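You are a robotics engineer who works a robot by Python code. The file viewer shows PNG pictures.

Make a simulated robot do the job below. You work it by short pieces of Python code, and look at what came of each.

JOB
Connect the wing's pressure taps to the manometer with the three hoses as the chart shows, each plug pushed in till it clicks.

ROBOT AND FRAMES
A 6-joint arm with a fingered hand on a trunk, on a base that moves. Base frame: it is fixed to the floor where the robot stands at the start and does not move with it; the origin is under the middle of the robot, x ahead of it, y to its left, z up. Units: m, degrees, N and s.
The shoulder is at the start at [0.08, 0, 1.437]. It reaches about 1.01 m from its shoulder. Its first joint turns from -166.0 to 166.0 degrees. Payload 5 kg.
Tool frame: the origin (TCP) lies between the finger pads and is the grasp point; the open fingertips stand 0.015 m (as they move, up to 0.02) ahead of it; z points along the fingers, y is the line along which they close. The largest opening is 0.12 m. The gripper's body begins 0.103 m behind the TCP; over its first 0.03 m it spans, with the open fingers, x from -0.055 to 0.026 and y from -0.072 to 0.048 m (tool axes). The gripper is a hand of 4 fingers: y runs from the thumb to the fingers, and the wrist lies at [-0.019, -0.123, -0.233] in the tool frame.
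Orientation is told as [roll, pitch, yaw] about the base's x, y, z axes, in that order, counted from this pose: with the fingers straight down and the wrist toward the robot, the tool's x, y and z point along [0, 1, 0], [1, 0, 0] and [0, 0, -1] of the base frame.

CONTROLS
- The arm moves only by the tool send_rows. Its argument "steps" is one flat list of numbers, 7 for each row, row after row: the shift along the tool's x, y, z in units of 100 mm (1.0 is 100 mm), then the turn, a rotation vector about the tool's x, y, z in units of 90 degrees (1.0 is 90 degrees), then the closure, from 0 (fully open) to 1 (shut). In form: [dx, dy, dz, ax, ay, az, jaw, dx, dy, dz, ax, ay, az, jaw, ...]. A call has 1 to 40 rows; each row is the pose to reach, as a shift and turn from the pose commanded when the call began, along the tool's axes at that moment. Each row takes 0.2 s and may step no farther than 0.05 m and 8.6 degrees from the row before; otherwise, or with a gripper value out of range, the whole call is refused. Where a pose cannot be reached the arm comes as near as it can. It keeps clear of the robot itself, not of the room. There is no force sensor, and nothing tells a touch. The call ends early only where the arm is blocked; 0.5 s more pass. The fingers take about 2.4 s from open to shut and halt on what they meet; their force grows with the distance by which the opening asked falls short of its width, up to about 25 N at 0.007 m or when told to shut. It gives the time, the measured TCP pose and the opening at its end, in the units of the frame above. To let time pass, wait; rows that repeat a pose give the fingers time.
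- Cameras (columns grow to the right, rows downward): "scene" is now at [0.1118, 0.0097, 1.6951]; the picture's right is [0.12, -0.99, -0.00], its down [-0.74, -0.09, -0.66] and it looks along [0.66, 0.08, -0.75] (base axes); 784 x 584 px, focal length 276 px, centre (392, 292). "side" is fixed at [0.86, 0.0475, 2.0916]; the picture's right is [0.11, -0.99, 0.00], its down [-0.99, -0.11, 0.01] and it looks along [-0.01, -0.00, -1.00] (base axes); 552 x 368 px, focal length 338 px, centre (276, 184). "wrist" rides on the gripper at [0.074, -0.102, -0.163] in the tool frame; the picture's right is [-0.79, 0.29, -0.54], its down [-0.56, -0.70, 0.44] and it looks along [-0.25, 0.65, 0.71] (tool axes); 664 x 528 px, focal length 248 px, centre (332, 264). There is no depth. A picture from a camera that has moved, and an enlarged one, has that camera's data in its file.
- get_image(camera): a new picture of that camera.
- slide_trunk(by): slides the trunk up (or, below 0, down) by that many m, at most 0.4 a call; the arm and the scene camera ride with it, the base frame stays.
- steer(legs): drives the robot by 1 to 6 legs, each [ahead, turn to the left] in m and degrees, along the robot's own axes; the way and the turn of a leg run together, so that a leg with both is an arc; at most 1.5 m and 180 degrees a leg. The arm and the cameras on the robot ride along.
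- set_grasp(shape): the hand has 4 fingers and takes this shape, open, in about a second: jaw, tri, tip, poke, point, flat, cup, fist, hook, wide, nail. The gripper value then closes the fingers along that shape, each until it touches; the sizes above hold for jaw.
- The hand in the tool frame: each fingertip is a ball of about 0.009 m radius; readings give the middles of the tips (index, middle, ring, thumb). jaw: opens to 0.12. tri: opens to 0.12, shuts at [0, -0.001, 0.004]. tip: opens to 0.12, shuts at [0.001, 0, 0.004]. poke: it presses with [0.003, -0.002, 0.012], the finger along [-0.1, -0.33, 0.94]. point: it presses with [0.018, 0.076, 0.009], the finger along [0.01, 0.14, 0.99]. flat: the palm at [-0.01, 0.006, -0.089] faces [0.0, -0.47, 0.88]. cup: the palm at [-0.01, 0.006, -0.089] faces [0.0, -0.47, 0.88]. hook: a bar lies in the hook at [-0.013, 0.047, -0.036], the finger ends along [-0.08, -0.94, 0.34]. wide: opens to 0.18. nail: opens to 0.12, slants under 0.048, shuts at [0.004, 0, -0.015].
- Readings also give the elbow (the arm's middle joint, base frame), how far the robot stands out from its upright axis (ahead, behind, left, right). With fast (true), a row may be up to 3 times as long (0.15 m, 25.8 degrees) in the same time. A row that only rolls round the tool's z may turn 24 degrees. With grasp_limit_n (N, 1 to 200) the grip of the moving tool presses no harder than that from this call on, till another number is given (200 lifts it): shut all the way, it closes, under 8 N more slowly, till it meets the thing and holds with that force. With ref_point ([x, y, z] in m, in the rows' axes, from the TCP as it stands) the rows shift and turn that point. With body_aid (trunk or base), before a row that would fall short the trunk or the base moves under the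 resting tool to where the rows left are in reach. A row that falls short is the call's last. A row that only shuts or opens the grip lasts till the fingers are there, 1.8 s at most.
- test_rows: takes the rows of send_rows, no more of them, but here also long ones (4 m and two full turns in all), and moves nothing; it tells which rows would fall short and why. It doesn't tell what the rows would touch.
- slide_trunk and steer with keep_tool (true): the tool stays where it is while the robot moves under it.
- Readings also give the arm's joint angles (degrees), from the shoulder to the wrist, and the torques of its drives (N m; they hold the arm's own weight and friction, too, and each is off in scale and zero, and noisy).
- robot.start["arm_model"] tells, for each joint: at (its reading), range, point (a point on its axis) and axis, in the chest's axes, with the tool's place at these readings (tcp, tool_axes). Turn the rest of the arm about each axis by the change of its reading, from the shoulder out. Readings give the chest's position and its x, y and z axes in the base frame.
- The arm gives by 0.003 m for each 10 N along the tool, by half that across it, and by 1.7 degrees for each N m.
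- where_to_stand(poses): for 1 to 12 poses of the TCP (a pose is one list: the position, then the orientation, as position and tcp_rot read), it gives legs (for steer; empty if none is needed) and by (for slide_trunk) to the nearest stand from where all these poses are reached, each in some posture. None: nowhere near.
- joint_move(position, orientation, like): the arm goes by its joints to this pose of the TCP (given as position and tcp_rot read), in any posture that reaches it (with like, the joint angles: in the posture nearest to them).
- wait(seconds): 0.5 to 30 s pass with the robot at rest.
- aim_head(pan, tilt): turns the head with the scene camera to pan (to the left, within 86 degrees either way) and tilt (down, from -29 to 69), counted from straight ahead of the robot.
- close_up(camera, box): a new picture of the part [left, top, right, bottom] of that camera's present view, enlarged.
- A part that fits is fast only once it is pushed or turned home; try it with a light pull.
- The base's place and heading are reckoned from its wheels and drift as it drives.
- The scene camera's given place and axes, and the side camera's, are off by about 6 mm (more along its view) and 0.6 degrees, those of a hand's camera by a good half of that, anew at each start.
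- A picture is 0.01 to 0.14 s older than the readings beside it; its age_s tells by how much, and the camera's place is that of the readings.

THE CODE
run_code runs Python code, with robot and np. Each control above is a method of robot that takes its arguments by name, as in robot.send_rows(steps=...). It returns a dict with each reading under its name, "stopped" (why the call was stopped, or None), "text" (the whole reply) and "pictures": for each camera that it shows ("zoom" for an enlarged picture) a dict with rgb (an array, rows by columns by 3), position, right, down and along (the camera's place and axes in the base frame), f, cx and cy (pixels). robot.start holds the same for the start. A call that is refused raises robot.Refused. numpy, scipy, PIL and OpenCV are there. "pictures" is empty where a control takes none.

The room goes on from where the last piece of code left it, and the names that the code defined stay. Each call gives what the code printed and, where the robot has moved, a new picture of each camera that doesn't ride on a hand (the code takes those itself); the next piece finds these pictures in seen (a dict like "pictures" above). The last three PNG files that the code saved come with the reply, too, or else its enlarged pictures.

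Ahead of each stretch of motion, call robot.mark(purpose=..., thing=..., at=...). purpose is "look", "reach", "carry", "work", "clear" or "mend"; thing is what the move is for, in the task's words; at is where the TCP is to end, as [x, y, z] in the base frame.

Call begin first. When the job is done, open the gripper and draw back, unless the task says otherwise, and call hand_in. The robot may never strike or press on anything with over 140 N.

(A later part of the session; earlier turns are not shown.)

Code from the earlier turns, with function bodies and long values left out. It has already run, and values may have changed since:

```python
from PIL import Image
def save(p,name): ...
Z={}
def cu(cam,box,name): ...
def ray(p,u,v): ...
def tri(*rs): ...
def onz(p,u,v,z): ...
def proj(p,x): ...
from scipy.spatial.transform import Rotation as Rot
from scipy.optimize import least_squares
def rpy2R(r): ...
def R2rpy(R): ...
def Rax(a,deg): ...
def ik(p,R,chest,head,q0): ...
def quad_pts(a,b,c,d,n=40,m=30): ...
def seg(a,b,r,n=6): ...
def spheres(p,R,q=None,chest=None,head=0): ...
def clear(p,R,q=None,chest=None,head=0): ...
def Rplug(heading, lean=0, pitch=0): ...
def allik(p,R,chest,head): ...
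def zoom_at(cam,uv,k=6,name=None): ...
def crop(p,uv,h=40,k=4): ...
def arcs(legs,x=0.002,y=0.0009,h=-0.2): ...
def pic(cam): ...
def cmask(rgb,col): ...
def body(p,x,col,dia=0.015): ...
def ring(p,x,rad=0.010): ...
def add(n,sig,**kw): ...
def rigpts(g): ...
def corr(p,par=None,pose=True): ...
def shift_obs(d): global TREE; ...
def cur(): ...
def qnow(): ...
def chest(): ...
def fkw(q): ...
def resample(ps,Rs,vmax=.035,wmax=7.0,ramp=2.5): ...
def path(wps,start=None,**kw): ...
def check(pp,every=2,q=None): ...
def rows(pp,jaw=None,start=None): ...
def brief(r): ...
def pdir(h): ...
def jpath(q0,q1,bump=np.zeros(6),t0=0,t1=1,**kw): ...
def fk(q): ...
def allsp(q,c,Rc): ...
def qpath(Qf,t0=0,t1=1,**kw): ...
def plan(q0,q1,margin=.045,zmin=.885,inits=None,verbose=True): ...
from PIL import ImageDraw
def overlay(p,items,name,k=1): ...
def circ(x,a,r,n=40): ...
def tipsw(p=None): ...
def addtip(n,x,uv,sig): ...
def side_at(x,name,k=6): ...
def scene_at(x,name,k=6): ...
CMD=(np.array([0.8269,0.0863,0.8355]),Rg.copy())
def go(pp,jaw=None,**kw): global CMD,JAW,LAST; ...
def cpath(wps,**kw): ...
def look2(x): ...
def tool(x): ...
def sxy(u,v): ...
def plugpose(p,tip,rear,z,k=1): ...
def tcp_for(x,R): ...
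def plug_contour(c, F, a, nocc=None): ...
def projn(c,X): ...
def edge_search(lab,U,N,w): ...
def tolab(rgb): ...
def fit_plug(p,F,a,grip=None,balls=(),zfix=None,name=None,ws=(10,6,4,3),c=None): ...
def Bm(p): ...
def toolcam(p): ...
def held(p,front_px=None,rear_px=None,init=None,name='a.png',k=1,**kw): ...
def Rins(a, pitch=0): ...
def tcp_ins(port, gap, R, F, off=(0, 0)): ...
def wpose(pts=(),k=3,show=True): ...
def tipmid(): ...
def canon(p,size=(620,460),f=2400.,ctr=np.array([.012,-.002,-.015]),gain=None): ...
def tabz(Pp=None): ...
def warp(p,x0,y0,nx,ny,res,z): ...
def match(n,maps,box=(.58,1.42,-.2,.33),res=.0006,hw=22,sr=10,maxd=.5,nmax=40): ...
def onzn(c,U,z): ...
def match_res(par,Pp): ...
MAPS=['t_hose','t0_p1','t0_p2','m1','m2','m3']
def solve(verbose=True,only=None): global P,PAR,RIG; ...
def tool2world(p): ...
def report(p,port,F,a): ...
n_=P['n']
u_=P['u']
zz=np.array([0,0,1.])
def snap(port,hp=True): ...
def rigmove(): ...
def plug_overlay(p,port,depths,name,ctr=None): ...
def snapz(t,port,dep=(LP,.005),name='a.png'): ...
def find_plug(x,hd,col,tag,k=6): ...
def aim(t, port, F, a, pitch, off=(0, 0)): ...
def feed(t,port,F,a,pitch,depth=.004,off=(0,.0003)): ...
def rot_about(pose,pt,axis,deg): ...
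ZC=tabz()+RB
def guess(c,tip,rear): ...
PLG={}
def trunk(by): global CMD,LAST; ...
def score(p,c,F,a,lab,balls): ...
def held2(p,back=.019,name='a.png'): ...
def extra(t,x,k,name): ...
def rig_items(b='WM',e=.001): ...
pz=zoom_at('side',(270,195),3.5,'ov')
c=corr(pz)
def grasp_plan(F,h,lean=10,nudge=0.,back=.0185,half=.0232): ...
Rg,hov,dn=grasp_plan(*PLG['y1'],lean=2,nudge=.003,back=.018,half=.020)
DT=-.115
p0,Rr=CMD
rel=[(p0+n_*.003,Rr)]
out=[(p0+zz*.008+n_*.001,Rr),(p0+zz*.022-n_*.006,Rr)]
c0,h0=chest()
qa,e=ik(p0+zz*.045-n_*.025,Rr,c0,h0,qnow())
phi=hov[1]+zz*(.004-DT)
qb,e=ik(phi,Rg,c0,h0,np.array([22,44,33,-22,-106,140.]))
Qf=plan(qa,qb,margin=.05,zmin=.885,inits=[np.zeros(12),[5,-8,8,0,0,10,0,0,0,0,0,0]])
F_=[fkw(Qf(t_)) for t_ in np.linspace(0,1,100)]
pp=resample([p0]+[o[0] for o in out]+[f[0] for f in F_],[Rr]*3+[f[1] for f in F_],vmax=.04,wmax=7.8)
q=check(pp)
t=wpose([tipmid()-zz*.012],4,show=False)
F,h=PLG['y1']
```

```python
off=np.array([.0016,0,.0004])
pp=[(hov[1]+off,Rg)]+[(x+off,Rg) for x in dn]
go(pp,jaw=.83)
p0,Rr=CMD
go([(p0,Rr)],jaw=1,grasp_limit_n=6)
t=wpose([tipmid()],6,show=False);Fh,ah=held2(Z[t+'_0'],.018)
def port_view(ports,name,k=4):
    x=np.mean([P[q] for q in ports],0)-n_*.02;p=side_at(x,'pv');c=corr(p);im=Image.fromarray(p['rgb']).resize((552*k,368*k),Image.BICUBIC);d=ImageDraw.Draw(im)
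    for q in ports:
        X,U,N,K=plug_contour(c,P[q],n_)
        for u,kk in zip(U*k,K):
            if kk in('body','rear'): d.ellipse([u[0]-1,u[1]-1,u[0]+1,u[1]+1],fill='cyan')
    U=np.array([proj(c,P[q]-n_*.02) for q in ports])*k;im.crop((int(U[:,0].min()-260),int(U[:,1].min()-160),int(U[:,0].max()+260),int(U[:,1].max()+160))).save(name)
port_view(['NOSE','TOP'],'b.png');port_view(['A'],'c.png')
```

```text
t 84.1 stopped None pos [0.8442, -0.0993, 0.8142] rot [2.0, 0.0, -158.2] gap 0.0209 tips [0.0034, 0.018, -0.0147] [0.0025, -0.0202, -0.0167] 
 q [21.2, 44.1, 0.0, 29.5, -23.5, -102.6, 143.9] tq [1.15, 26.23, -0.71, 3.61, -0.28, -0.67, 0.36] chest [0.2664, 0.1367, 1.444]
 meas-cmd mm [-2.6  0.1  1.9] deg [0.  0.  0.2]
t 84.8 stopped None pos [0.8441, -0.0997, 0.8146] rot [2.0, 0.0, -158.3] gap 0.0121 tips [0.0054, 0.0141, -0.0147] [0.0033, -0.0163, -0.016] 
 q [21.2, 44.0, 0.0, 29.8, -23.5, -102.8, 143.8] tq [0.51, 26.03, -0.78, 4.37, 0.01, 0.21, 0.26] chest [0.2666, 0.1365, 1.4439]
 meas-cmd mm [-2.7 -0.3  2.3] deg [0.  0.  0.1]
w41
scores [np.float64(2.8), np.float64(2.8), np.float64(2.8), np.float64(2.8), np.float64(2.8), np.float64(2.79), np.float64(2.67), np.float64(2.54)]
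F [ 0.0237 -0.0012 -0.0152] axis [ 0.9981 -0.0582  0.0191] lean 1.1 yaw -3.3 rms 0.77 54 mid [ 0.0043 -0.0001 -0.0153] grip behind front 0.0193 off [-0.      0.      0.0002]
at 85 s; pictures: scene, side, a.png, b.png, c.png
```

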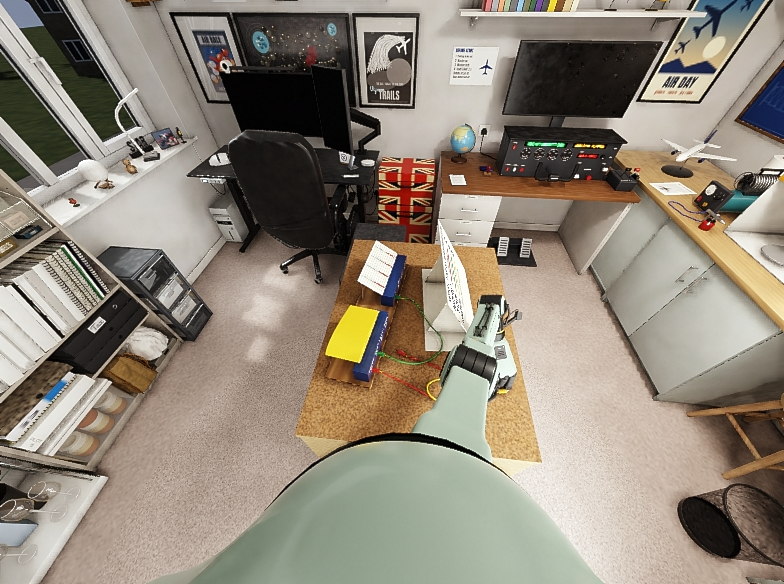

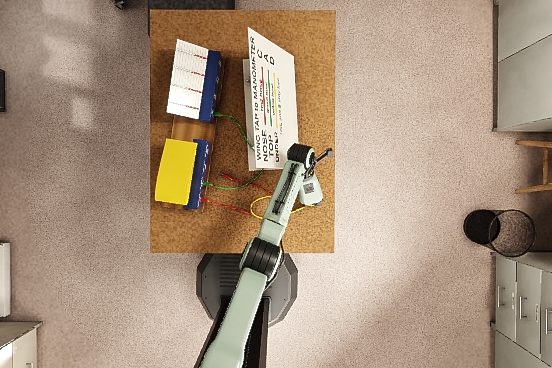

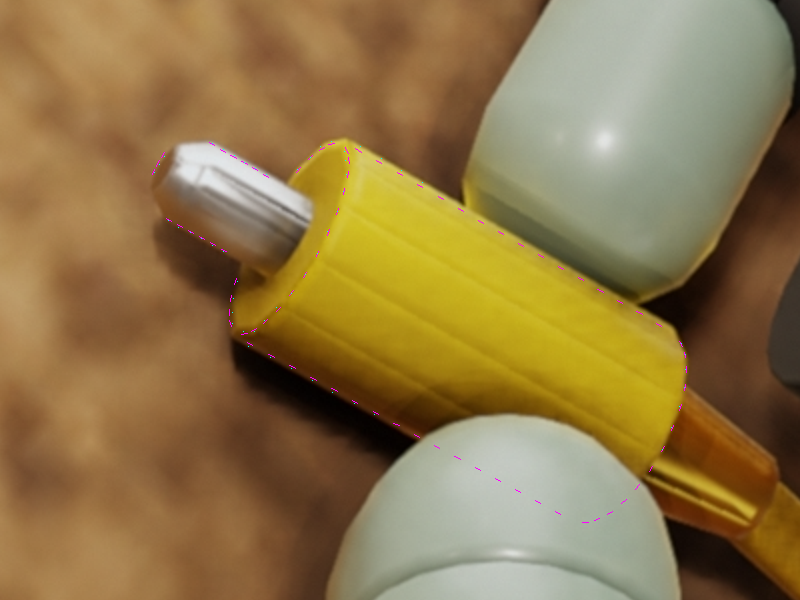

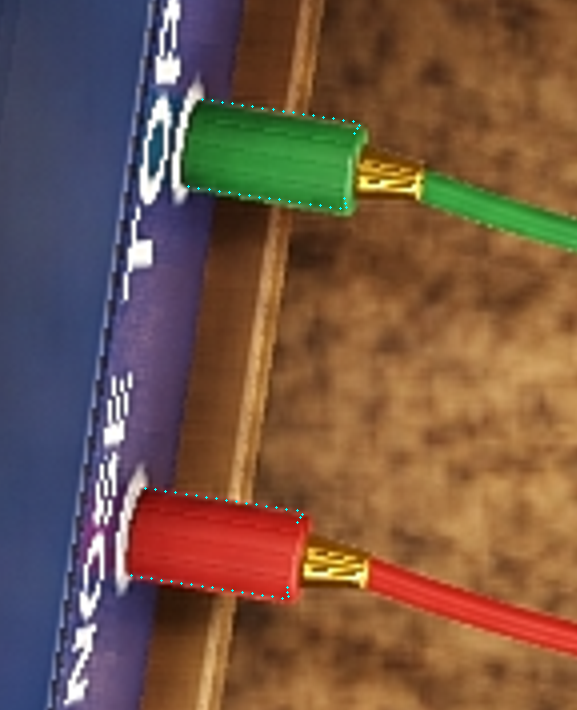

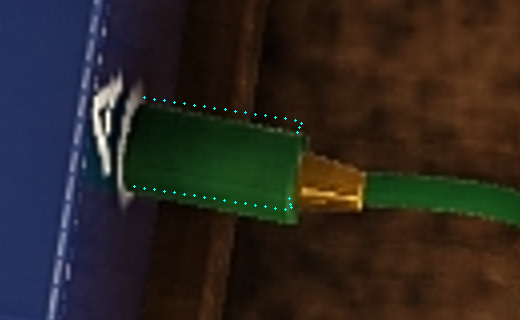

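```python
p0,Rr=CMD
aexp=np.array([.995,-.07,-.05]);aexp/=np.linalg.norm(aexp);Fexp=np.array([.024,-.002,-.0145])
Ri=Rins(aexp,-4);pe=tcp_ins('UNDER',.020,Ri,Fexp)+[.0012,0,.0005]
up=[(p0+zz*z+[x,0,0],Rr) for z,x in ((.004,0),(.012,-.002),(.020,-.006))]
c0,h0=chest()
qa,e=ik(*up[-1],c0,h0,qnow());pv=pe-n_*.045+zz*.02-u_*.01;qb,e=ik(pv,Ri,c0,h0,np.array([-5,5,100,-10,-65,20.]));print(qa,qb)
def plan2(q0,q1,zprof,**kw): return plan(q0,q1,**kw)
Qf=plan(qa,qb,margin=.04,zmin=.865,inits=[np.zeros(12),[8,-10,20,10,-8,0,0,0,0,0,0,0]])
F_=[fkw(Qf(t_)) for t_ in np.linspace(0,1,100)]
tail=path([(pe,Ri)],start=(pv,Ri),vmax=.005)
pp=up[:2]+resample([up[1][0]]+[f[0] for f in F_]+[x[0] for x in tail],[Rr]+[f[1] for f in F_]+[x[1] for x in tail],vmax=.03,wmax=7.5);check(pp)
print(robot.test_rows(steps=rows(pp,1,CMD))['text'])
```

```text
[  21.3308   40.6838   39.4894  -24.261  -108.4552  141.0845] [ -3.5478   6.6904 100.9001 -10.8728 -76.1465  13.4232]
56.57 [  8. -14.  36.  -4.  -4.   5.   2. -20.   3.   7.  21.   3.]
56.54 [ 10. -14.  35.   1.  -3.  -2.   5. -19.   2.  17.  22.   4.]
0 [ 0.847 -0.099  0.816] [   2.    0. -158.] [  21.   45.   29.  -23. -102.  144.]  c:0.02(wrist)
2 [ 0.842 -0.099  0.83 ] [   2.    0. -158.] [  21.   41.   38.  -24. -108.  142.]  c:0.026(wrist)
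4 [ 0.864 -0.107  0.868] [   3.    3. -153.] [  21.   40.   48.  -26. -111.  134.]  c:0.042(wrist)
6 [ 0.886 -0.107  0.916] [   5.    8. -142.] [  21.   35.   66.  -28. -113.  119.]  c:0.069(wrist)
8 [ 0.885 -0.091  0.932] [   7.   13. -127.] [  21.   28.   81.  -26. -111.  105.]  c:0.065(wrist)
10 [ 0.875 -0.065  0.93 ] [  10.   16. -112.] [  20.   21.   92.  -23. -106.   93.]  c:0.049(hand3)
12 [ 0.861 -0.034  0.921] [ 14.  17. -96.] [  20.   14.  101.  -19. -100.   82.]  c:0.04(hand3)
14 [0.846 0.003 0.911] [ 16.  16. -81.] [ 18.   8. 107. -15. -94.  72.]  c:0.043(hand44)
16 [0.833 0.043 0.9  ] [ 18.  13. -66.] [ 16.   2. 111. -11. -87.  61.]  c:0.049(hand44)
18 [0.824 0.084 0.889] [ 18.  10. -51.] [ 14.  -1. 113.  -8. -81.  50.]  c:0.04(hand18)
20 [0.824 0.122 0.878] [ 15.   7. -38.] [ 10.  -3. 112.  -6. -76.  39.]  c:0.051(hand31)
22 [0.834 0.155 0.868] [  9.   4. -24.] [  5.  -1. 109.  -6. -74.  28.]  c:0.057(hand32)
24 [0.855 0.187 0.865] [  2.   3. -12.] [ -1.   3. 104.  -9. -75.  18.]  c:0.064(hand18)
26 [0.876 0.227 0.858] [-3.  4. -6.] [ -6.   8.  98. -13. -75.  17.]  w:0.075(hand7) b:0.055(hand6)
28 [0.881 0.248 0.849] [-3.  4. -6.] [ -9.   9.  94. -14. -73.  20.]  w:0.053(hand31) b:0.032(hand6)
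every row is in reach
fingertips at the last pose, as now bent (base frame): [[0.894, 0.252, 0.862], [0.878, 0.24, 0.904], [0.872, 0.219, 0.916], [0.865, 0.253, 0.865]]
at 85 s; pictures: scene, side
```

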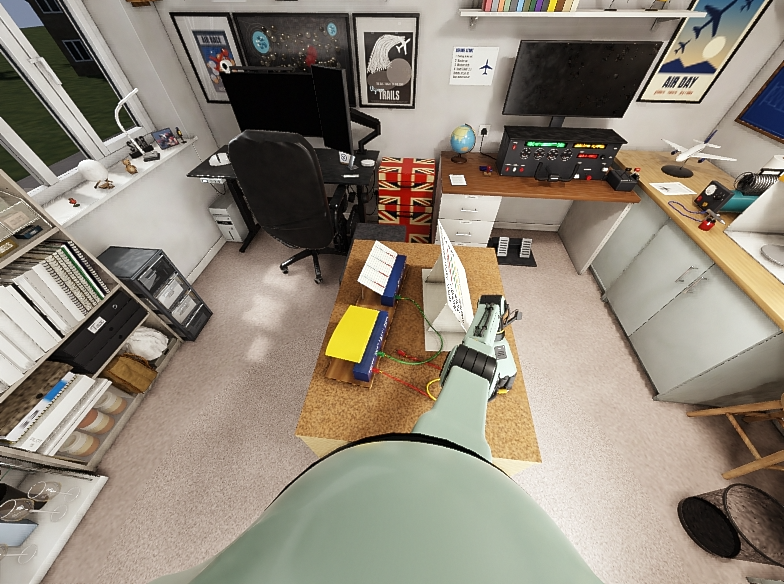

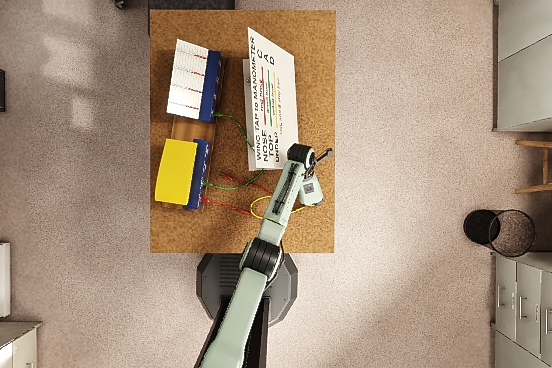

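```python
wps=[([.822,-.092,.848],Rplug(-48,6,-3)),([.80,-.05,.868],Rplug(-15,12,-4)),([.795,.03,.878],Rplug(25,12,-3)),([.82,.13,.875],Rplug(60,8,-3)),(pe-n_*.04+zz*.017-u_*.008,Ri),(pe,Ri)]
pp=up[:2]+path(wps,start=up[1],vmax=.03,wmax=7.5);check(pp)
print(robot.test_rows(steps=rows(pp,1,CMD))['text'])
```

```text
0 [ 0.847 -0.099  0.816] [   2.    0. -158.] [  21.   45.   29.  -23. -102.  144.]  c:0.02(wrist)
2 [ 0.843 -0.099  0.826] [   2.    0. -157.] [  21.   41.   39.  -25. -107.  141.]  c:0.021(wrist)
4 [ 0.83  -0.096  0.84 ] [   4.    2. -146.] [  20.   30.   61.  -30. -110.  127.]  c:0.003(wrist)
6 [ 0.816 -0.087  0.853] [   7.    3. -131.] [  18.   20.   79.  -34. -107.  113.]  c:-0.001(wrist)
8 [ 0.805 -0.068  0.863] [  10.    4. -116.] [  16.   12.   92.  -35. -102.  101.]  c:0.034(wrist)
10 [ 0.799 -0.044  0.869] [  12.    4. -101.] [ 15.   5. 101. -34. -95.  90.]  c:0.039(hand44)
12 [ 0.797 -0.017  0.874] [ 12.   4. -86.] [ 14.   1. 107. -30. -89.  78.]  c:0.046(hand44)
14 [0.795 0.015 0.878] [ 12.   3. -72.] [ 13.  -3. 112. -26. -84.  66.]  c:0.074(hand44)
16 [0.797 0.051 0.878] [ 11.   3. -57.] [ 11.  -5. 114. -20. -79.  53.]  c:0.071(hand18)
18 [0.808 0.095 0.877] [  9.   3. -42.] [  8.  -5. 113. -15. -77.  42.]  c:0.056(hand18)
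20 [0.824 0.138 0.875] [  7.   3. -28.] [  5.  -2. 111. -11. -76.  30.]  c:0.058(hand32)
22 [0.855 0.18  0.87 ] [  1.   3. -14.] [ -1.   4. 105. -11. -76.  20.]  c:0.061(hand18)
24 [0.877 0.227 0.859] [-3.  4. -6.] [ -6.   8.  98. -13. -75.  17.]  w:0.075(hand7) b:0.055(hand6)
26 [0.881 0.248 0.849] [-3.  4. -6.] [ -9.   9.  94. -14. -73.  20.]  w:0.053(hand31) b:0.032(hand6)
every row is in reach
fingertips at the last pose, as now bent (base frame): [[0.894, 0.252, 0.862], [0.878, 0.24, 0.904], [0.872, 0.219, 0.916], [0.865, 0.253, 0.865]]
at 85 s; pictures: scene, side
```

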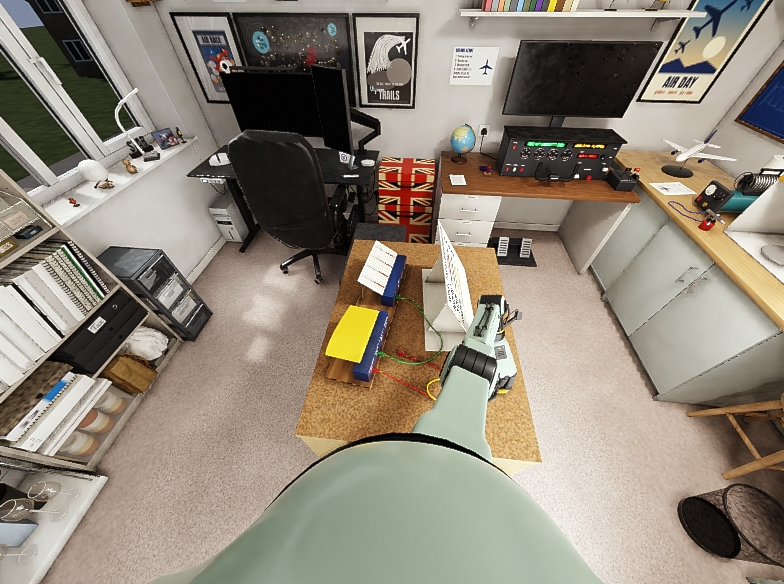

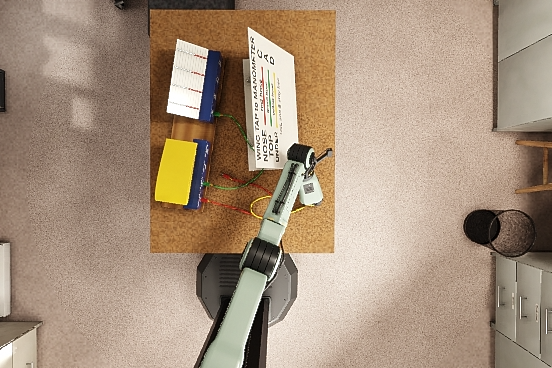

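```python
wps=[([.835,-.098,.852],Rplug(-54,1,-14)),([.81,-.065,.868],Rplug(-20,7,-15)),([.795,.02,.878],Rplug(22,11,-8)),([.82,.13,.875],Rplug(60,8,-4)),(pe-n_*.04+zz*.017-u_*.008,Ri),(pe,Ri)]
pp=up[:2]+path(wps,start=up[1],vmax=.03,wmax=7.5);check(pp)
print(robot.test_rows(steps=rows(pp,1,CMD))['text'])
```

```text
0 [ 0.847 -0.099  0.816] [   2.    0. -158.] [  21.   45.   29.  -23. -102.  144.]  c:0.02(wrist)
2 [ 0.844 -0.099  0.827] [   2.    1. -157.] [  21.   41.   39.  -24. -107.  140.]  c:0.026(wrist)
4 [ 0.839 -0.099  0.844] [   1.    9. -149.] [  23.   31.   62.  -23. -110.  127.]  c:0.042(wrist)
6 [ 0.83  -0.095  0.857] [   2.   15. -137.] [  24.   23.   78.  -22. -109.  113.]  c:0.054(wrist)
8 [ 0.818 -0.08   0.864] [   5.   15. -121.] [  23.   17.   89.  -23. -105.   99.]  c:0.056(wrist)
10 [ 0.808 -0.06   0.869] [   8.   15. -106.] [  22.   11.   97.  -23. -101.   87.]  c:0.07(wrist)
12 [ 0.801 -0.034  0.874] [  9.  12. -92.] [ 20.   6. 104. -22. -95.  76.]  c:0.054(hand44)
14 [ 0.796 -0.002  0.877] [ 11.  10. -77.] [ 17.   1. 109. -21. -90.  66.]  c:0.054(hand44)
16 [0.796 0.034 0.878] [ 11.   7. -63.] [ 14.  -2. 112. -18. -85.  55.] 
18 [0.803 0.075 0.877] [ 10.   6. -48.] [ 11.  -3. 113. -15. -81.  45.]  c:0.056(hand18)
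20 [0.816 0.119 0.875] [  8.   4. -34.] [  7.  -3. 112. -11. -78.  35.]  c:0.058(hand31)
22 [0.839 0.161 0.873] [  4.   3. -21.] [  2.   1. 108. -11. -77.  25.]  c:0.057(hand32)
24 [0.87  0.203 0.867] [-2.  4. -8.] [ -4.   7. 101. -11. -76.  15.]  c:0.073(hand18)
26 [0.881 0.243 0.851] [-3.  4. -6.] [ -8.   9.  95. -14. -74.  19.]  w:0.059(hand7) b:0.037(hand6)
27 [0.881 0.248 0.849] [-3.  4. -6.] [ -9.   9.  94. -14. -73.  20.]  w:0.053(hand31) b:0.032(hand6)
every row is in reach
fingertips at the last pose, as now bent (base frame): [[0.894, 0.252, 0.862], [0.878, 0.24, 0.904], [0.872, 0.219, 0.916], [0.865, 0.253, 0.865]]
at 85 s; pictures: scene, side
```

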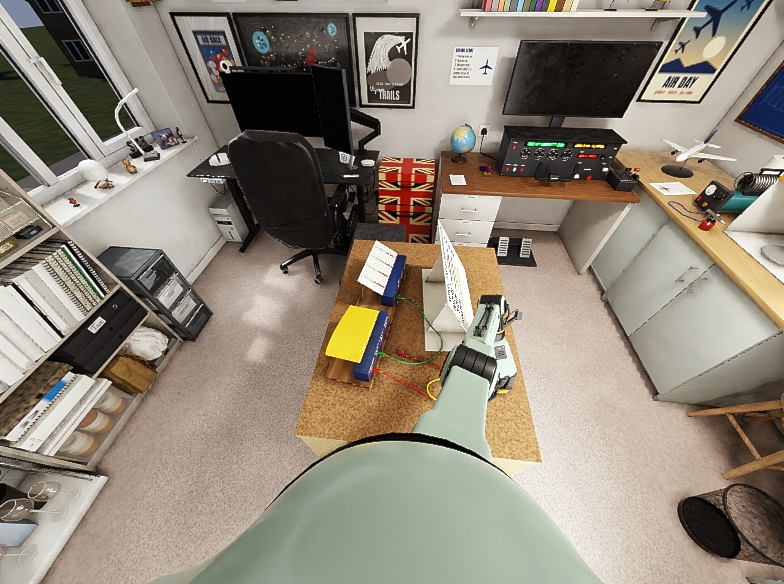

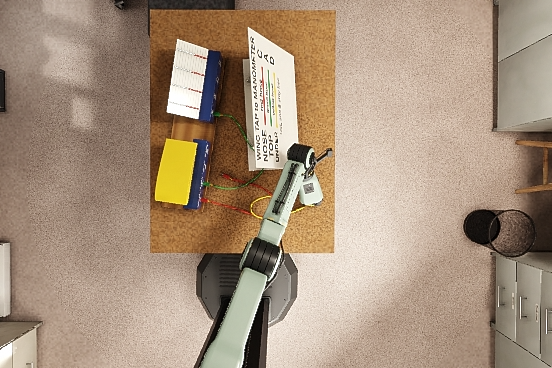

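```python
robot.mark(purpose='carry',thing='yellow hose plug to UNDER',at=[float(x) for x in pe])
go(pp,jaw=1)
t=snap('UNDER');save(Z[t],'b.png')
def overview(name='c.png',ctr=(255,190),k=3.2):
    global pz
    pz=zoom_at('side',ctr,k,'ov');pz['ep']=1;pz['pose']='t';Image.fromarray(pz['rgb']).resize((1104,736),Image.BICUBIC).save(name)
Fh,ah=held2(Z[t+'_0'],.019);report(Z[t],'UNDER',Fh,ah);overview()
```

```text
t 90.8 stopped None pos [0.8814, 0.2484, 0.8487] rot [-2.7, 4.0, -6.3] gap 0.009 tips [0.005, 0.0129, -0.0152] [0.0028, -0.0153, -0.0175] 
 q [-9.1, 9.0, 0.0, 94.8, -13.8, -73.6, 19.8] tq [2.0, 18.55, -0.85, 8.04, -0.17, 1.78, 0.49] chest [0.266, 0.1363, 1.4435]
 meas-cmd mm [0.  0.1 0.1] deg [ 0.46  0.06 -0.2 ]
w42
w42 83 ncc 0.88 mean [-0.61 -0.88] sd [0.31 0.74]
w42_1 31 ncc 0.95 mean [-0.89 -0.04] sd [0.12 0.23]
scores [np.float64(2.01), np.float64(2.01), np.float64(2.01), np.float64(2.01), np.float64(2.0), np.float64(2.0), np.float64(2.0), np.float64(1.74)]
F [ 0.0239 -0.0006 -0.0159] axis [ 0.9944 -0.0142 -0.1052] lean -6.0 yaw -0.8 rms 0.57 51 mid [ 0.0039 -0.0002 -0.0163] grip behind front 0.0198 off [-0.0003  0.0001 -0.0026]
UNDER pin tip: along row 2.1 up 2.9 gap 21.0 mm; axis yaw -3.5 pitch 3.2  tool-cmd [-1.2 -0.7  0.5]
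at 92 s; pictures: scene, side, b.png, a.png, c.png
```

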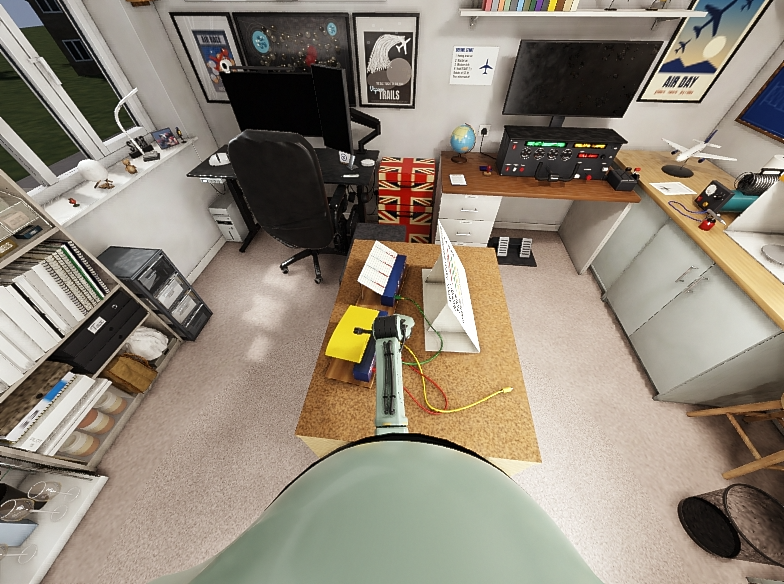

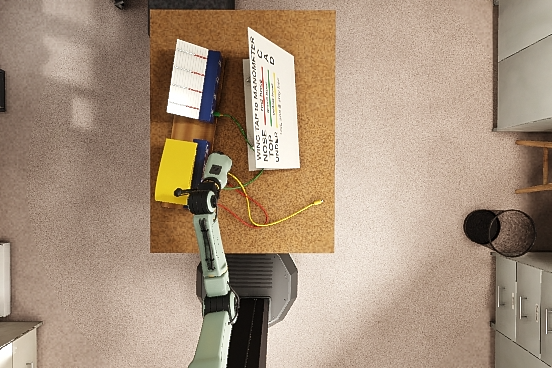

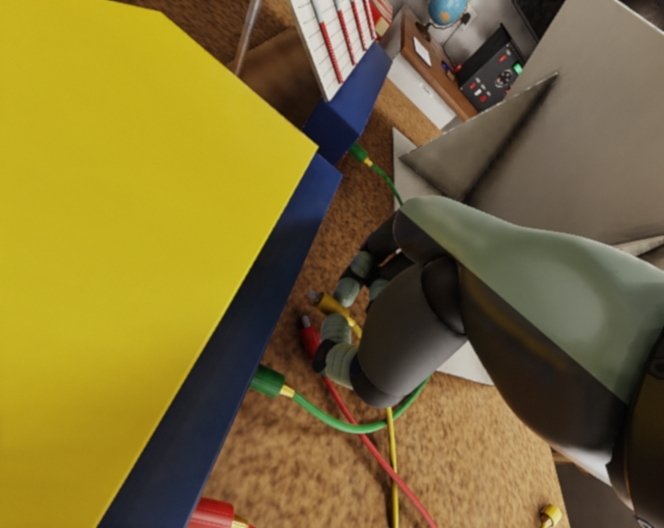

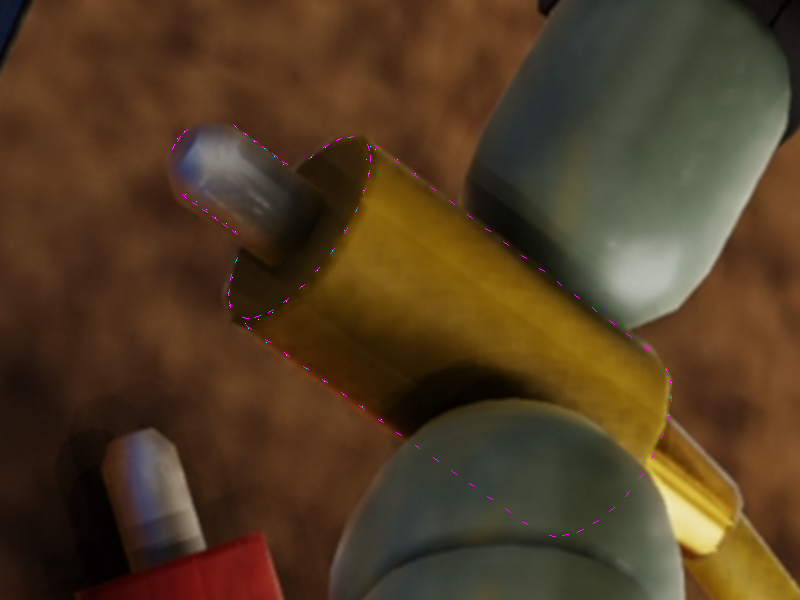

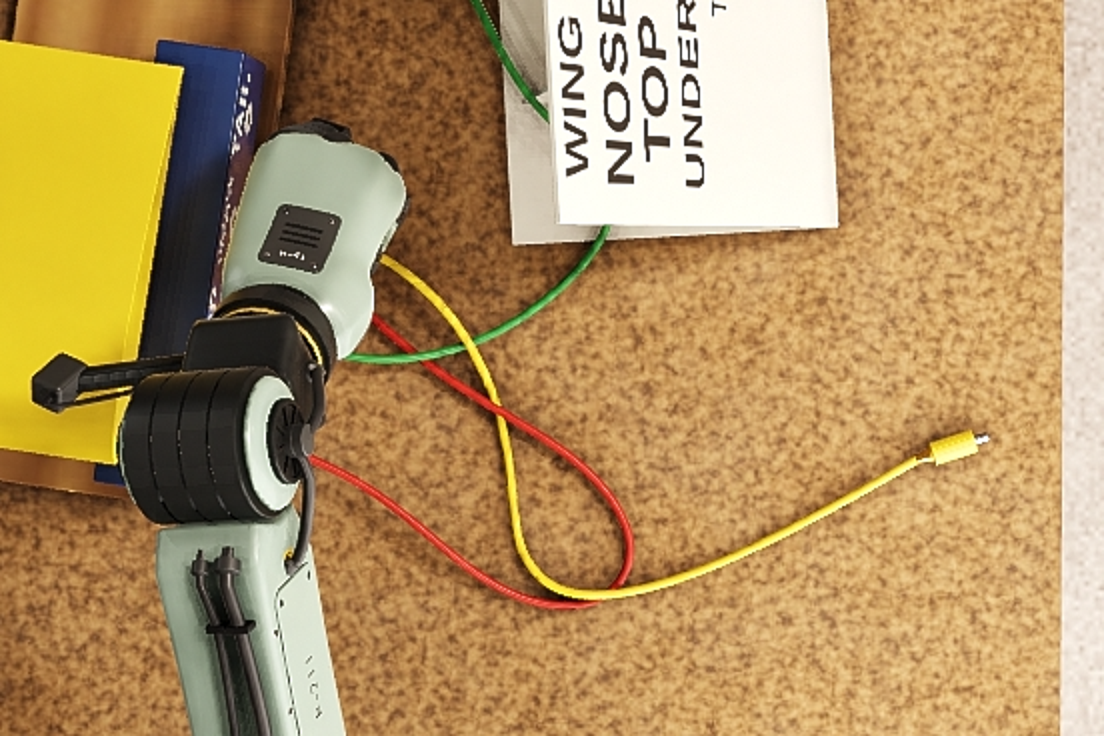

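```python
aeff=ah+[0,-.035,.035];aeff/=np.linalg.norm(aeff)
pp=feed(t,'UNDER',Fh,aeff,-4,depth=.0028,off=(-.0004,-.0001));check(pp,2)
robot.mark(purpose='work',thing='yellow hose plug into UNDER',at=[float(x) for x in pp[-1][0]+n_*.008])
go(pp,jaw=1)
tp=t;t=snap('UNDER');report(Z[t],'UNDER',Fh,ah)
Image.fromarray(np.hstack([canon(Z[tp+'_0']),canon(Z[t+'_0'])])).save('a.png');snapz(t,'UNDER',(.002,.005),name='b.png')
```

```text
0 [0.881 0.254 0.848] [-4.  4. -5.] [-10.   9.  94. -15. -73.  20.]  w:0.046(hand31) b:0.026(hand6)
2 [0.881 0.265 0.847] [-5.  4. -5.] [-12.  10.  93. -16. -74.  21.]  w:0.034(hand31) b:0.016(hand6)
4 [0.881 0.272 0.847] [-5.  4. -5.] [-12.  10.  93. -16. -74.  21.]  w:0.027(hand31) b:0.01(hand6)
t 93.4 stopped None pos [0.8798, 0.27, 0.8449] rot [-4.3, 3.9, -5.1] gap 0.0075 tips [0.005, 0.0119, -0.0148] [0.0013, -0.0155, -0.016] 
 q [-12.3, 9.7, 0.0, 93.3, -16.0, -73.7, 21.4] tq [-0.49, 19.61, -1.18, 7.77, 0.26, 1.94, 0.64] chest [0.2655, 0.1347, 1.444]
 meas-cmd mm [-1.1 -1.7 -1.8] deg [ 0.23  0.02 -0.2 ]
w43
w43 62 ncc 0.87 mean [ 0.19 -0.45] sd [0.15 0.19]
w43_1 11 ncc 0.95 mean [0.39 0.06] sd [0.12 0.23]
UNDER pin tip: along row -0.8 up -0.9 gap -0.7 mm; axis yaw -2.2 pitch 1.8  tool-cmd [-2.  -2.8 -0.6]
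at 93 s; pictures: scene, side, a.png, b.png
```

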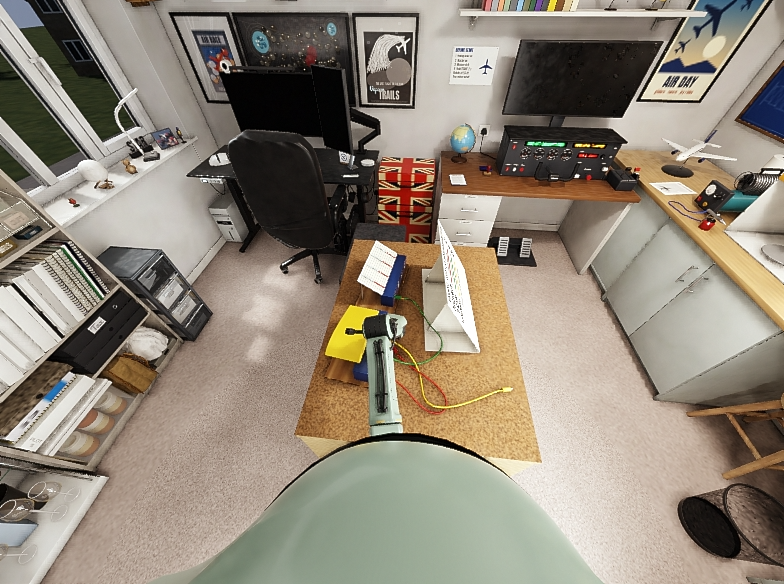

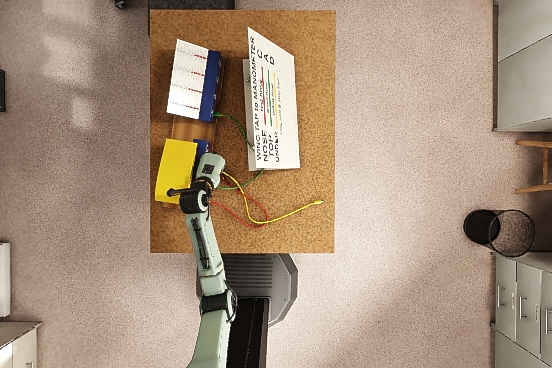

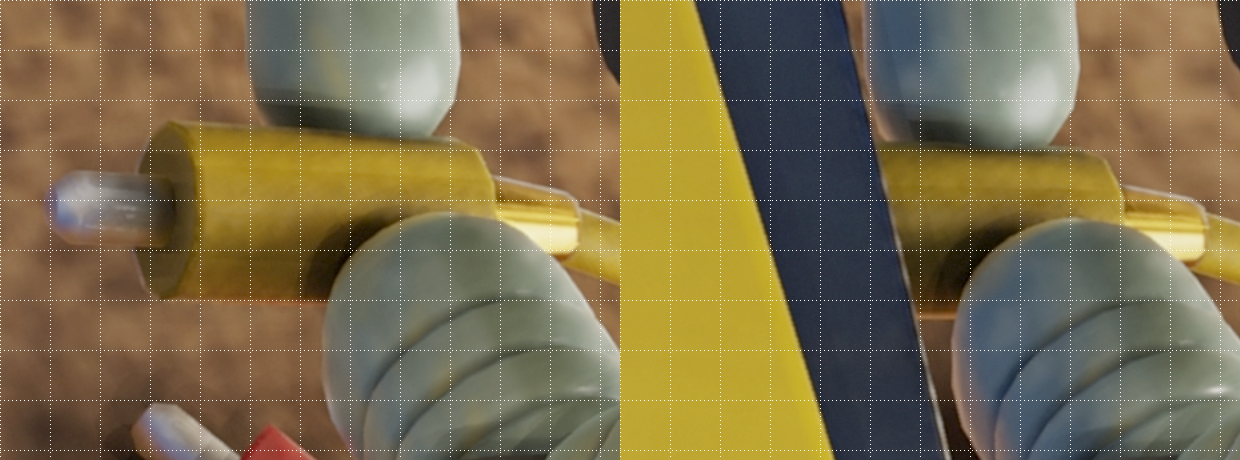

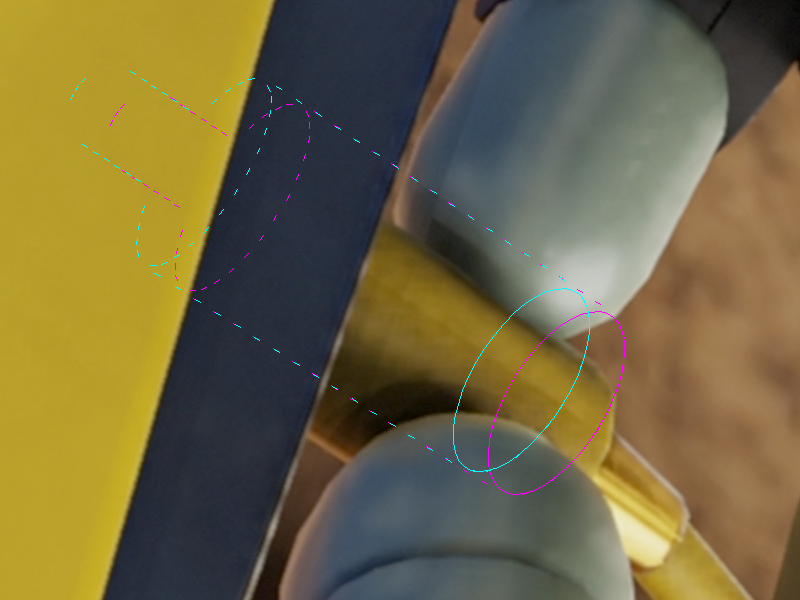

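```python
p0,Rr=CMD;cor=u_*.0016+zz*.0022
robot.mark(purpose='mend',thing='yellow hose plug before UNDER',at=[float(x) for x in p0+cor-n_*.011])
go([(p0-n_*.006,Rr),(p0-n_*.011+cor,Rr)],jaw=1)
tp=t;t=snap('UNDER')
def occl_block(p,b):
    # true where a point is hidden by the block's top front edge
    c=corr(p);pos,R=tool2world(p);A=P[b+'NRt']-n_*.0008
    def f(X):
        W=pos+X@R.T;d=W-c['position'];s=(A[2]-c['position'][2])/d[:,2];return ((c['position']+d*s[:,None]-A)@n_)>-.0004
    return f
_pc=plug_contour;HIDE=None
def plug_contour(c,F,a,nocc=None):
    X,U,N,K=_pc(c,F,a)
    return X,U,N,K
def fit_plug(p,F,a,grip=None,balls=(),zfix=None,name=None,ws=(10,6,4,3),c=None,hide=None):
    c=c or corr(p);lab=tolab(p['rgb']);a=np.array(a,float)/np.linalg.norm(a);F=np.array(F,float)
    for w in ws:
        X,U,N,K=plug_contour(c,F,a);ok=(U[:,0]>5)&(U[:,1]>5)&(U[:,0]<lab.shape[1]-5)&(U[:,1]<lab.shape[0]-5)
        for b,r in balls:
            d=X-c['position'];d/=np.linalg.norm(d,axis=1)[:,None];ok&=np.linalg.norm(np.cross(b-c['position'],d),axis=1)>r
        if hide is not None: ok&=~hide(X)
        E,g=edge_search(lab,U,N,w);ok&=g>0.8;wt=np.where(K=='frontnear',.6,1.)*ok
        b1=np.cross(a,[.1,.2,1]);b1/=np.linalg.norm(b1);b2=np.cross(a,b1)
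        def un(x): aa=a+b1*x[3]+b2*x[4];return F+x[:3]*.01,aa/np.linalg.norm(aa)
        def f(x):
            Fx,ax=un(x);_,U2,_,K2=plug_contour(c,Fx,ax)
            if len(U2)!=len(U): U2=projn(c,Fx+(X-F)@Rot.align_vectors([ax],[a])[0].as_matrix().T)
            r=list(((U2-E)*N).sum(1)*wt/1.2)
            if grip is not None: r+=list(np.cross(grip-Fx,ax)/[.0008,.002,.0005])
            if zfix is not None: r+=[(Fx[2]-zfix)/.0001,ax[2]/.01]
            return np.array(r+list(x*.1))
        s=least_squares(f,np.zeros(5),loss='cauchy',f_scale=1.5,x_scale=1);F,a=un(s.x)
    if name:
        k=2;im=Image.fromarray((255*(p['rgb']/255.)**.7).astype('u1')).resize((p['rgb'].shape[1]*k,p['rgb'].shape[0]*k),Image.BICUBIC);d=ImageDraw.Draw(im);X,U2,N2,K2=plug_contour(c,F,a)
        for u,m_ in zip(U2*k,N2): d.line([u[0]-3*m_[1],u[1]+3*m_[0],u[0]+3*m_[1],u[1]-3*m_[0]],fill='magenta')
        for u in E[ok]*k: d.point(tuple(u),fill='cyan')
        m=U2.mean(0)*k;im.crop((int(m[0]-400),int(m[1]-300),int(m[0]+400),int(m[1]+300))).save(name)
    return F,a,np.sqrt(np.mean(s.fun[:len(U)][ok]**2)),ok.sum()
F2,a2=held(Z[t+'_0'],init=(Fh+[-.0005,-.0008,.0016],ah),ws=(15,8,4,3),hide=occl_block(Z[t+'_0'],'W'),name='c.png');report(Z[t],'UNDER',F2,a2)
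Image.fromarray(np.hstack([canon(Z[tp+'_0']),canon(Z[t+'_0'])])).save('a.png');snapz(t,'UNDER',(-.008,),name='b.png')
```

```text
t 94.2 stopped None pos [0.881, 0.2601, 0.8473] rot [-4.1, 3.9, -5.0] gap 0.0072 tips [0.005, 0.0119, -0.0148] [0.0013, -0.0155, -0.016] 
 q [-10.9, 9.5, 0.0, 93.9, -15.1, -73.6, 19.9] tq [1.51, 18.7, -0.67, 7.28, -0.42, 1.72, 0.5] chest [0.2657, 0.1351, 1.444]
 meas-cmd mm [-1.1 -0.6 -1.6] deg [ 0.43  0.   -0.12]
w44
w44 70 ncc 0.88 mean [-0.22 -0.86] sd [0.22 0.43]
w44_1 17 ncc 0.95 mean [-0.04 -0.13] sd [0.17 0.17]
F [ 0.0233 -0.0016 -0.0151] axis [ 0.9914 -0.0438 -0.1229] lean -7.1 yaw -2.5 rms 0.57 40 mid [ 0.0032 -0.0008 -0.0154] grip behind front 0.0199 off [-0.0003 -0.0001 -0.0027]
UNDER pin tip: along row -0.3 up 0.2 gap 9.8 mm; axis yaw -0.5 pitch 3.0  tool-cmd [-1.8 -1.7 -1.3]
at 94 s; pictures: scene, side, c.png, a.png, b.png
```

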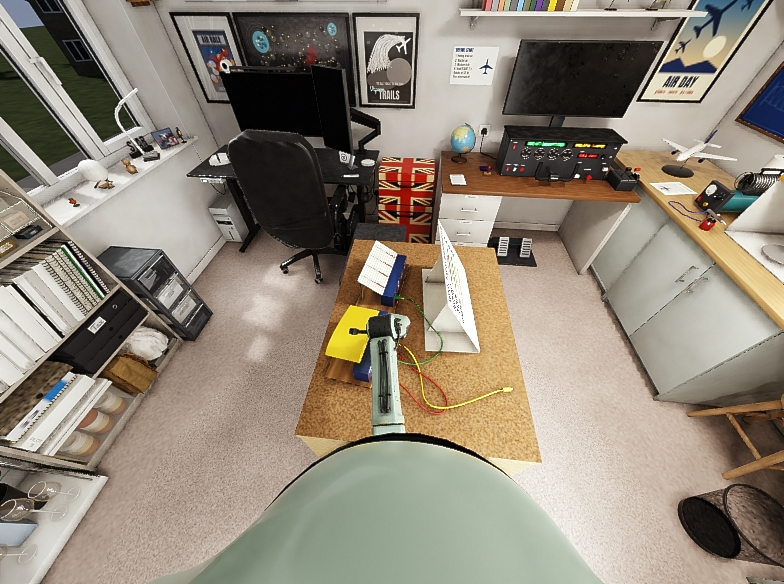

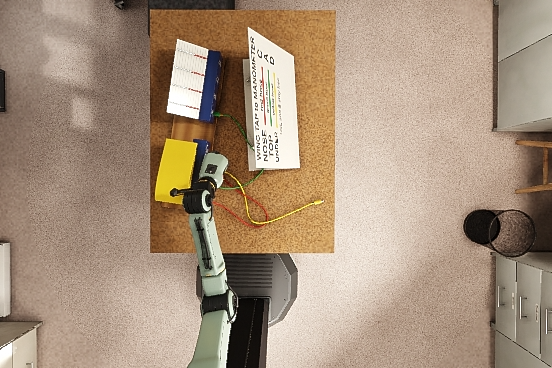

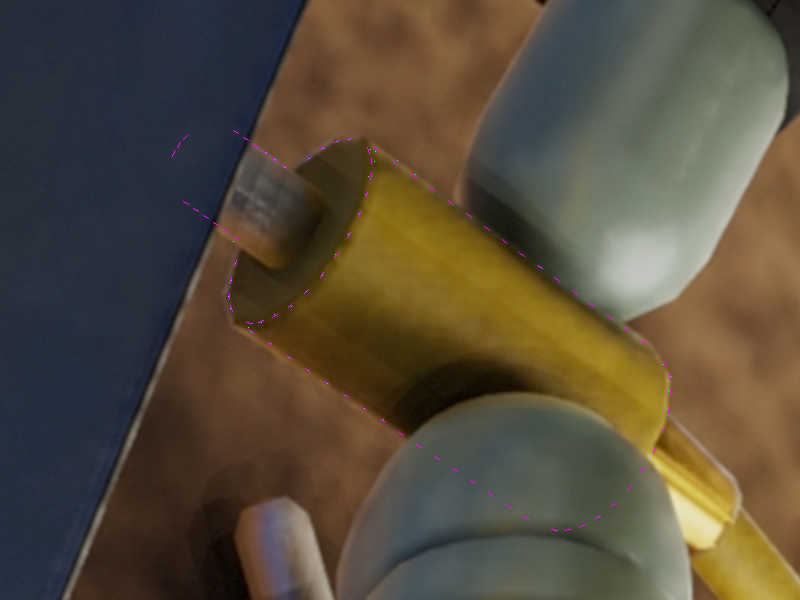

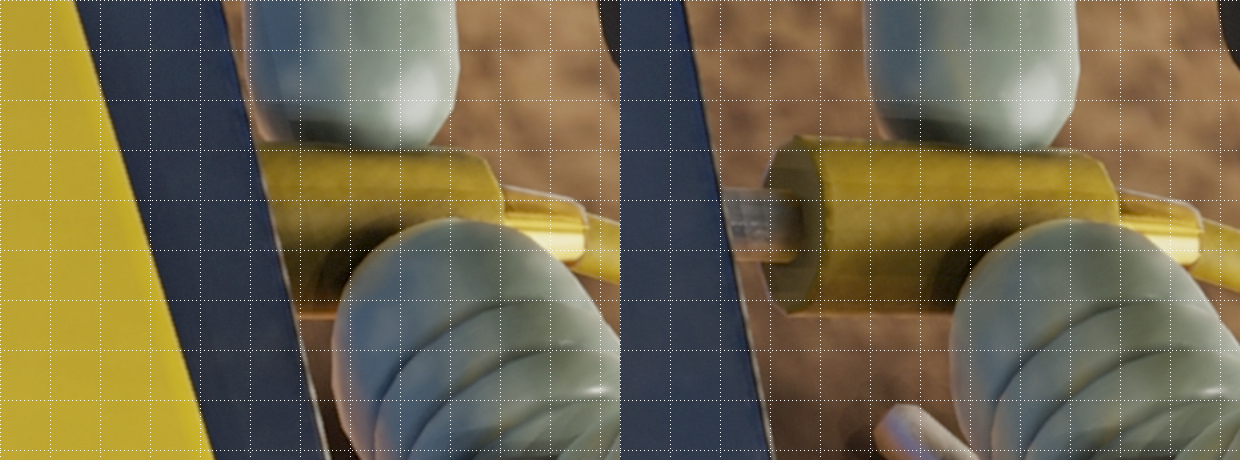

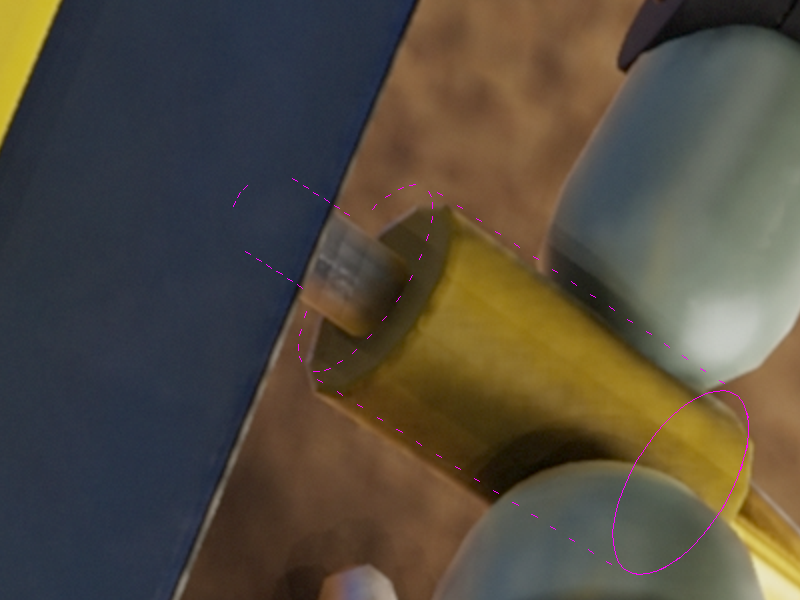

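```python
p0,Rr=CMD;cor=u_*.0005+zz*.0002
robot.mark(purpose='work',thing='yellow hose plug into UNDER',at=[float(x) for x in p0+n_*.02])
go([(p0+cor+n_*d,Rr) for d in [.005,.010,.0132]],jaw=1)
Fh,ah=F2,a2
tp=t;t=snap('UNDER');report(Z[t],'UNDER',Fh,ah)
Image.fromarray(np.hstack([canon(Z[tp+'_0']),canon(Z[t+'_0'])])).save('a.png');snapz(t,'UNDER',(.002,.005),name='b.png')
```

```text
t 95.2 stopped None pos [0.8804, 0.2719, 0.8485] rot [-4.2, 3.9, -5.0] gap 0.0072 tips [0.005, 0.0119, -0.0148] [0.0013, -0.0155, -0.016] 
 q [-12.5, 10.0, 0.0, 93.3, -16.1, -74.0, 21.6] tq [-1.11, 20.89, -0.71, 7.86, 0.45, 1.96, 0.73] chest [0.2656, 0.1348, 1.444]
 meas-cmd mm [-2.7 -1.9 -0.6] deg [ 0.33  0.01 -0.11]
w45
w45 60 ncc 0.86 mean [ 0.07 -0.69] sd [0.25 0.23]
w45_1 11 ncc 0.94 mean [-0.29 -0.36] sd [0.12 0.2 ]
UNDER pin tip: along row -0.5 up 0.7 gap -2.4 mm; axis yaw -0.6 pitch 2.9  tool-cmd [-2.6 -2.7 -0.9]
at 95 s; pictures: scene, side, a.png, b.png
```

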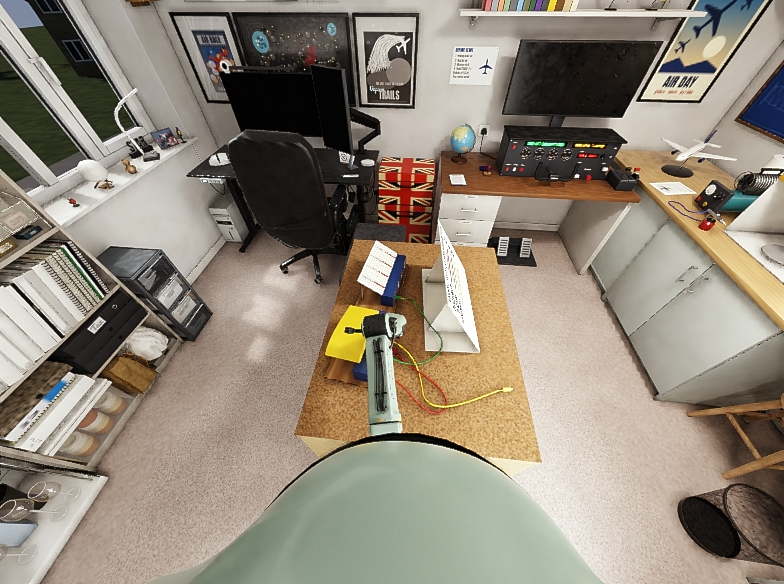

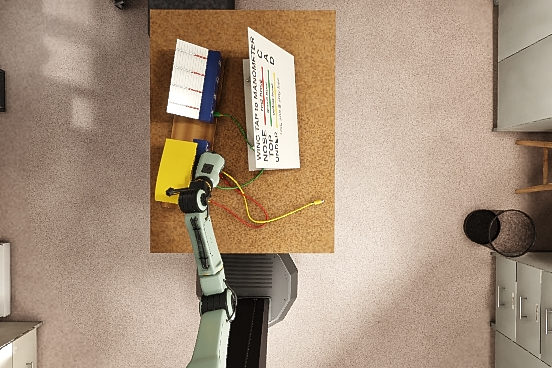

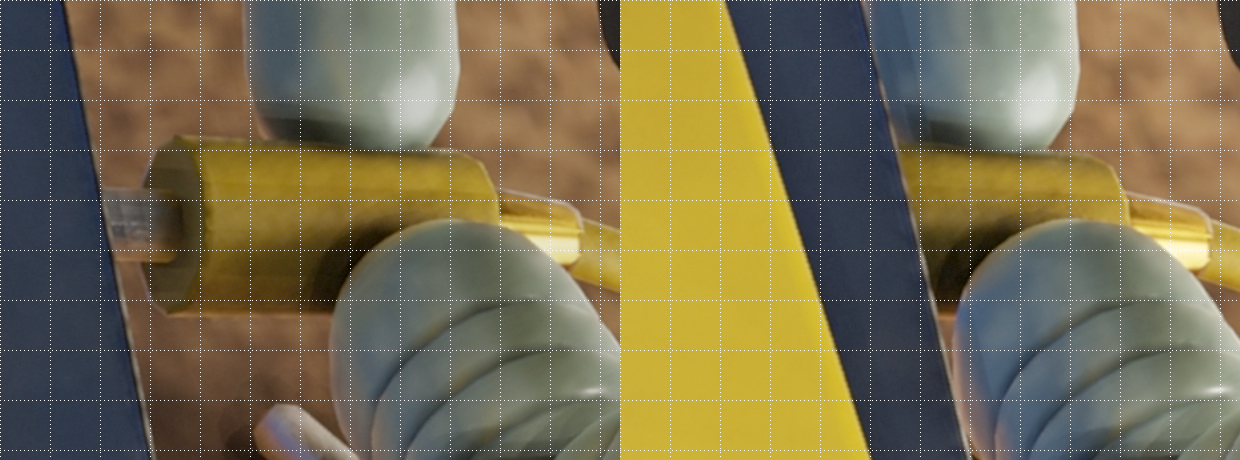

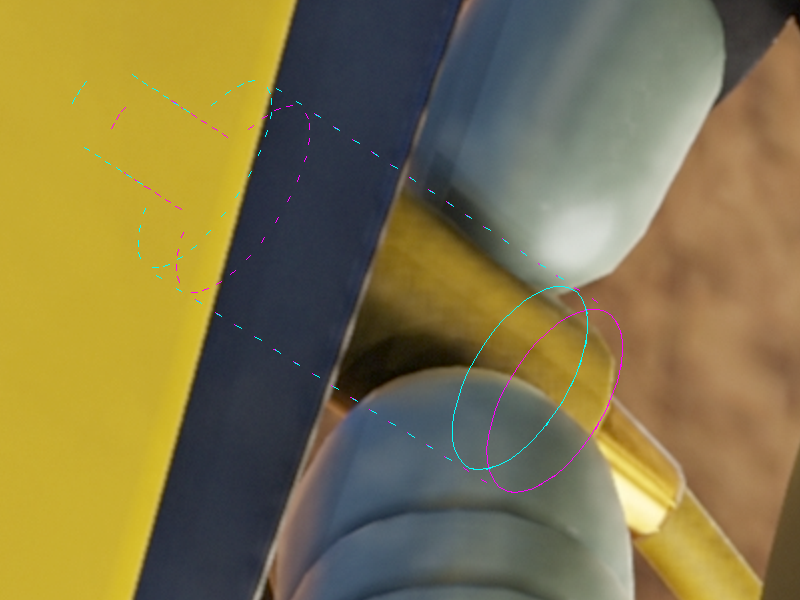

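```python
snapz('w45','UNDER',(.002,.005))
```

```text
at 95 s; pictures: a.png
```

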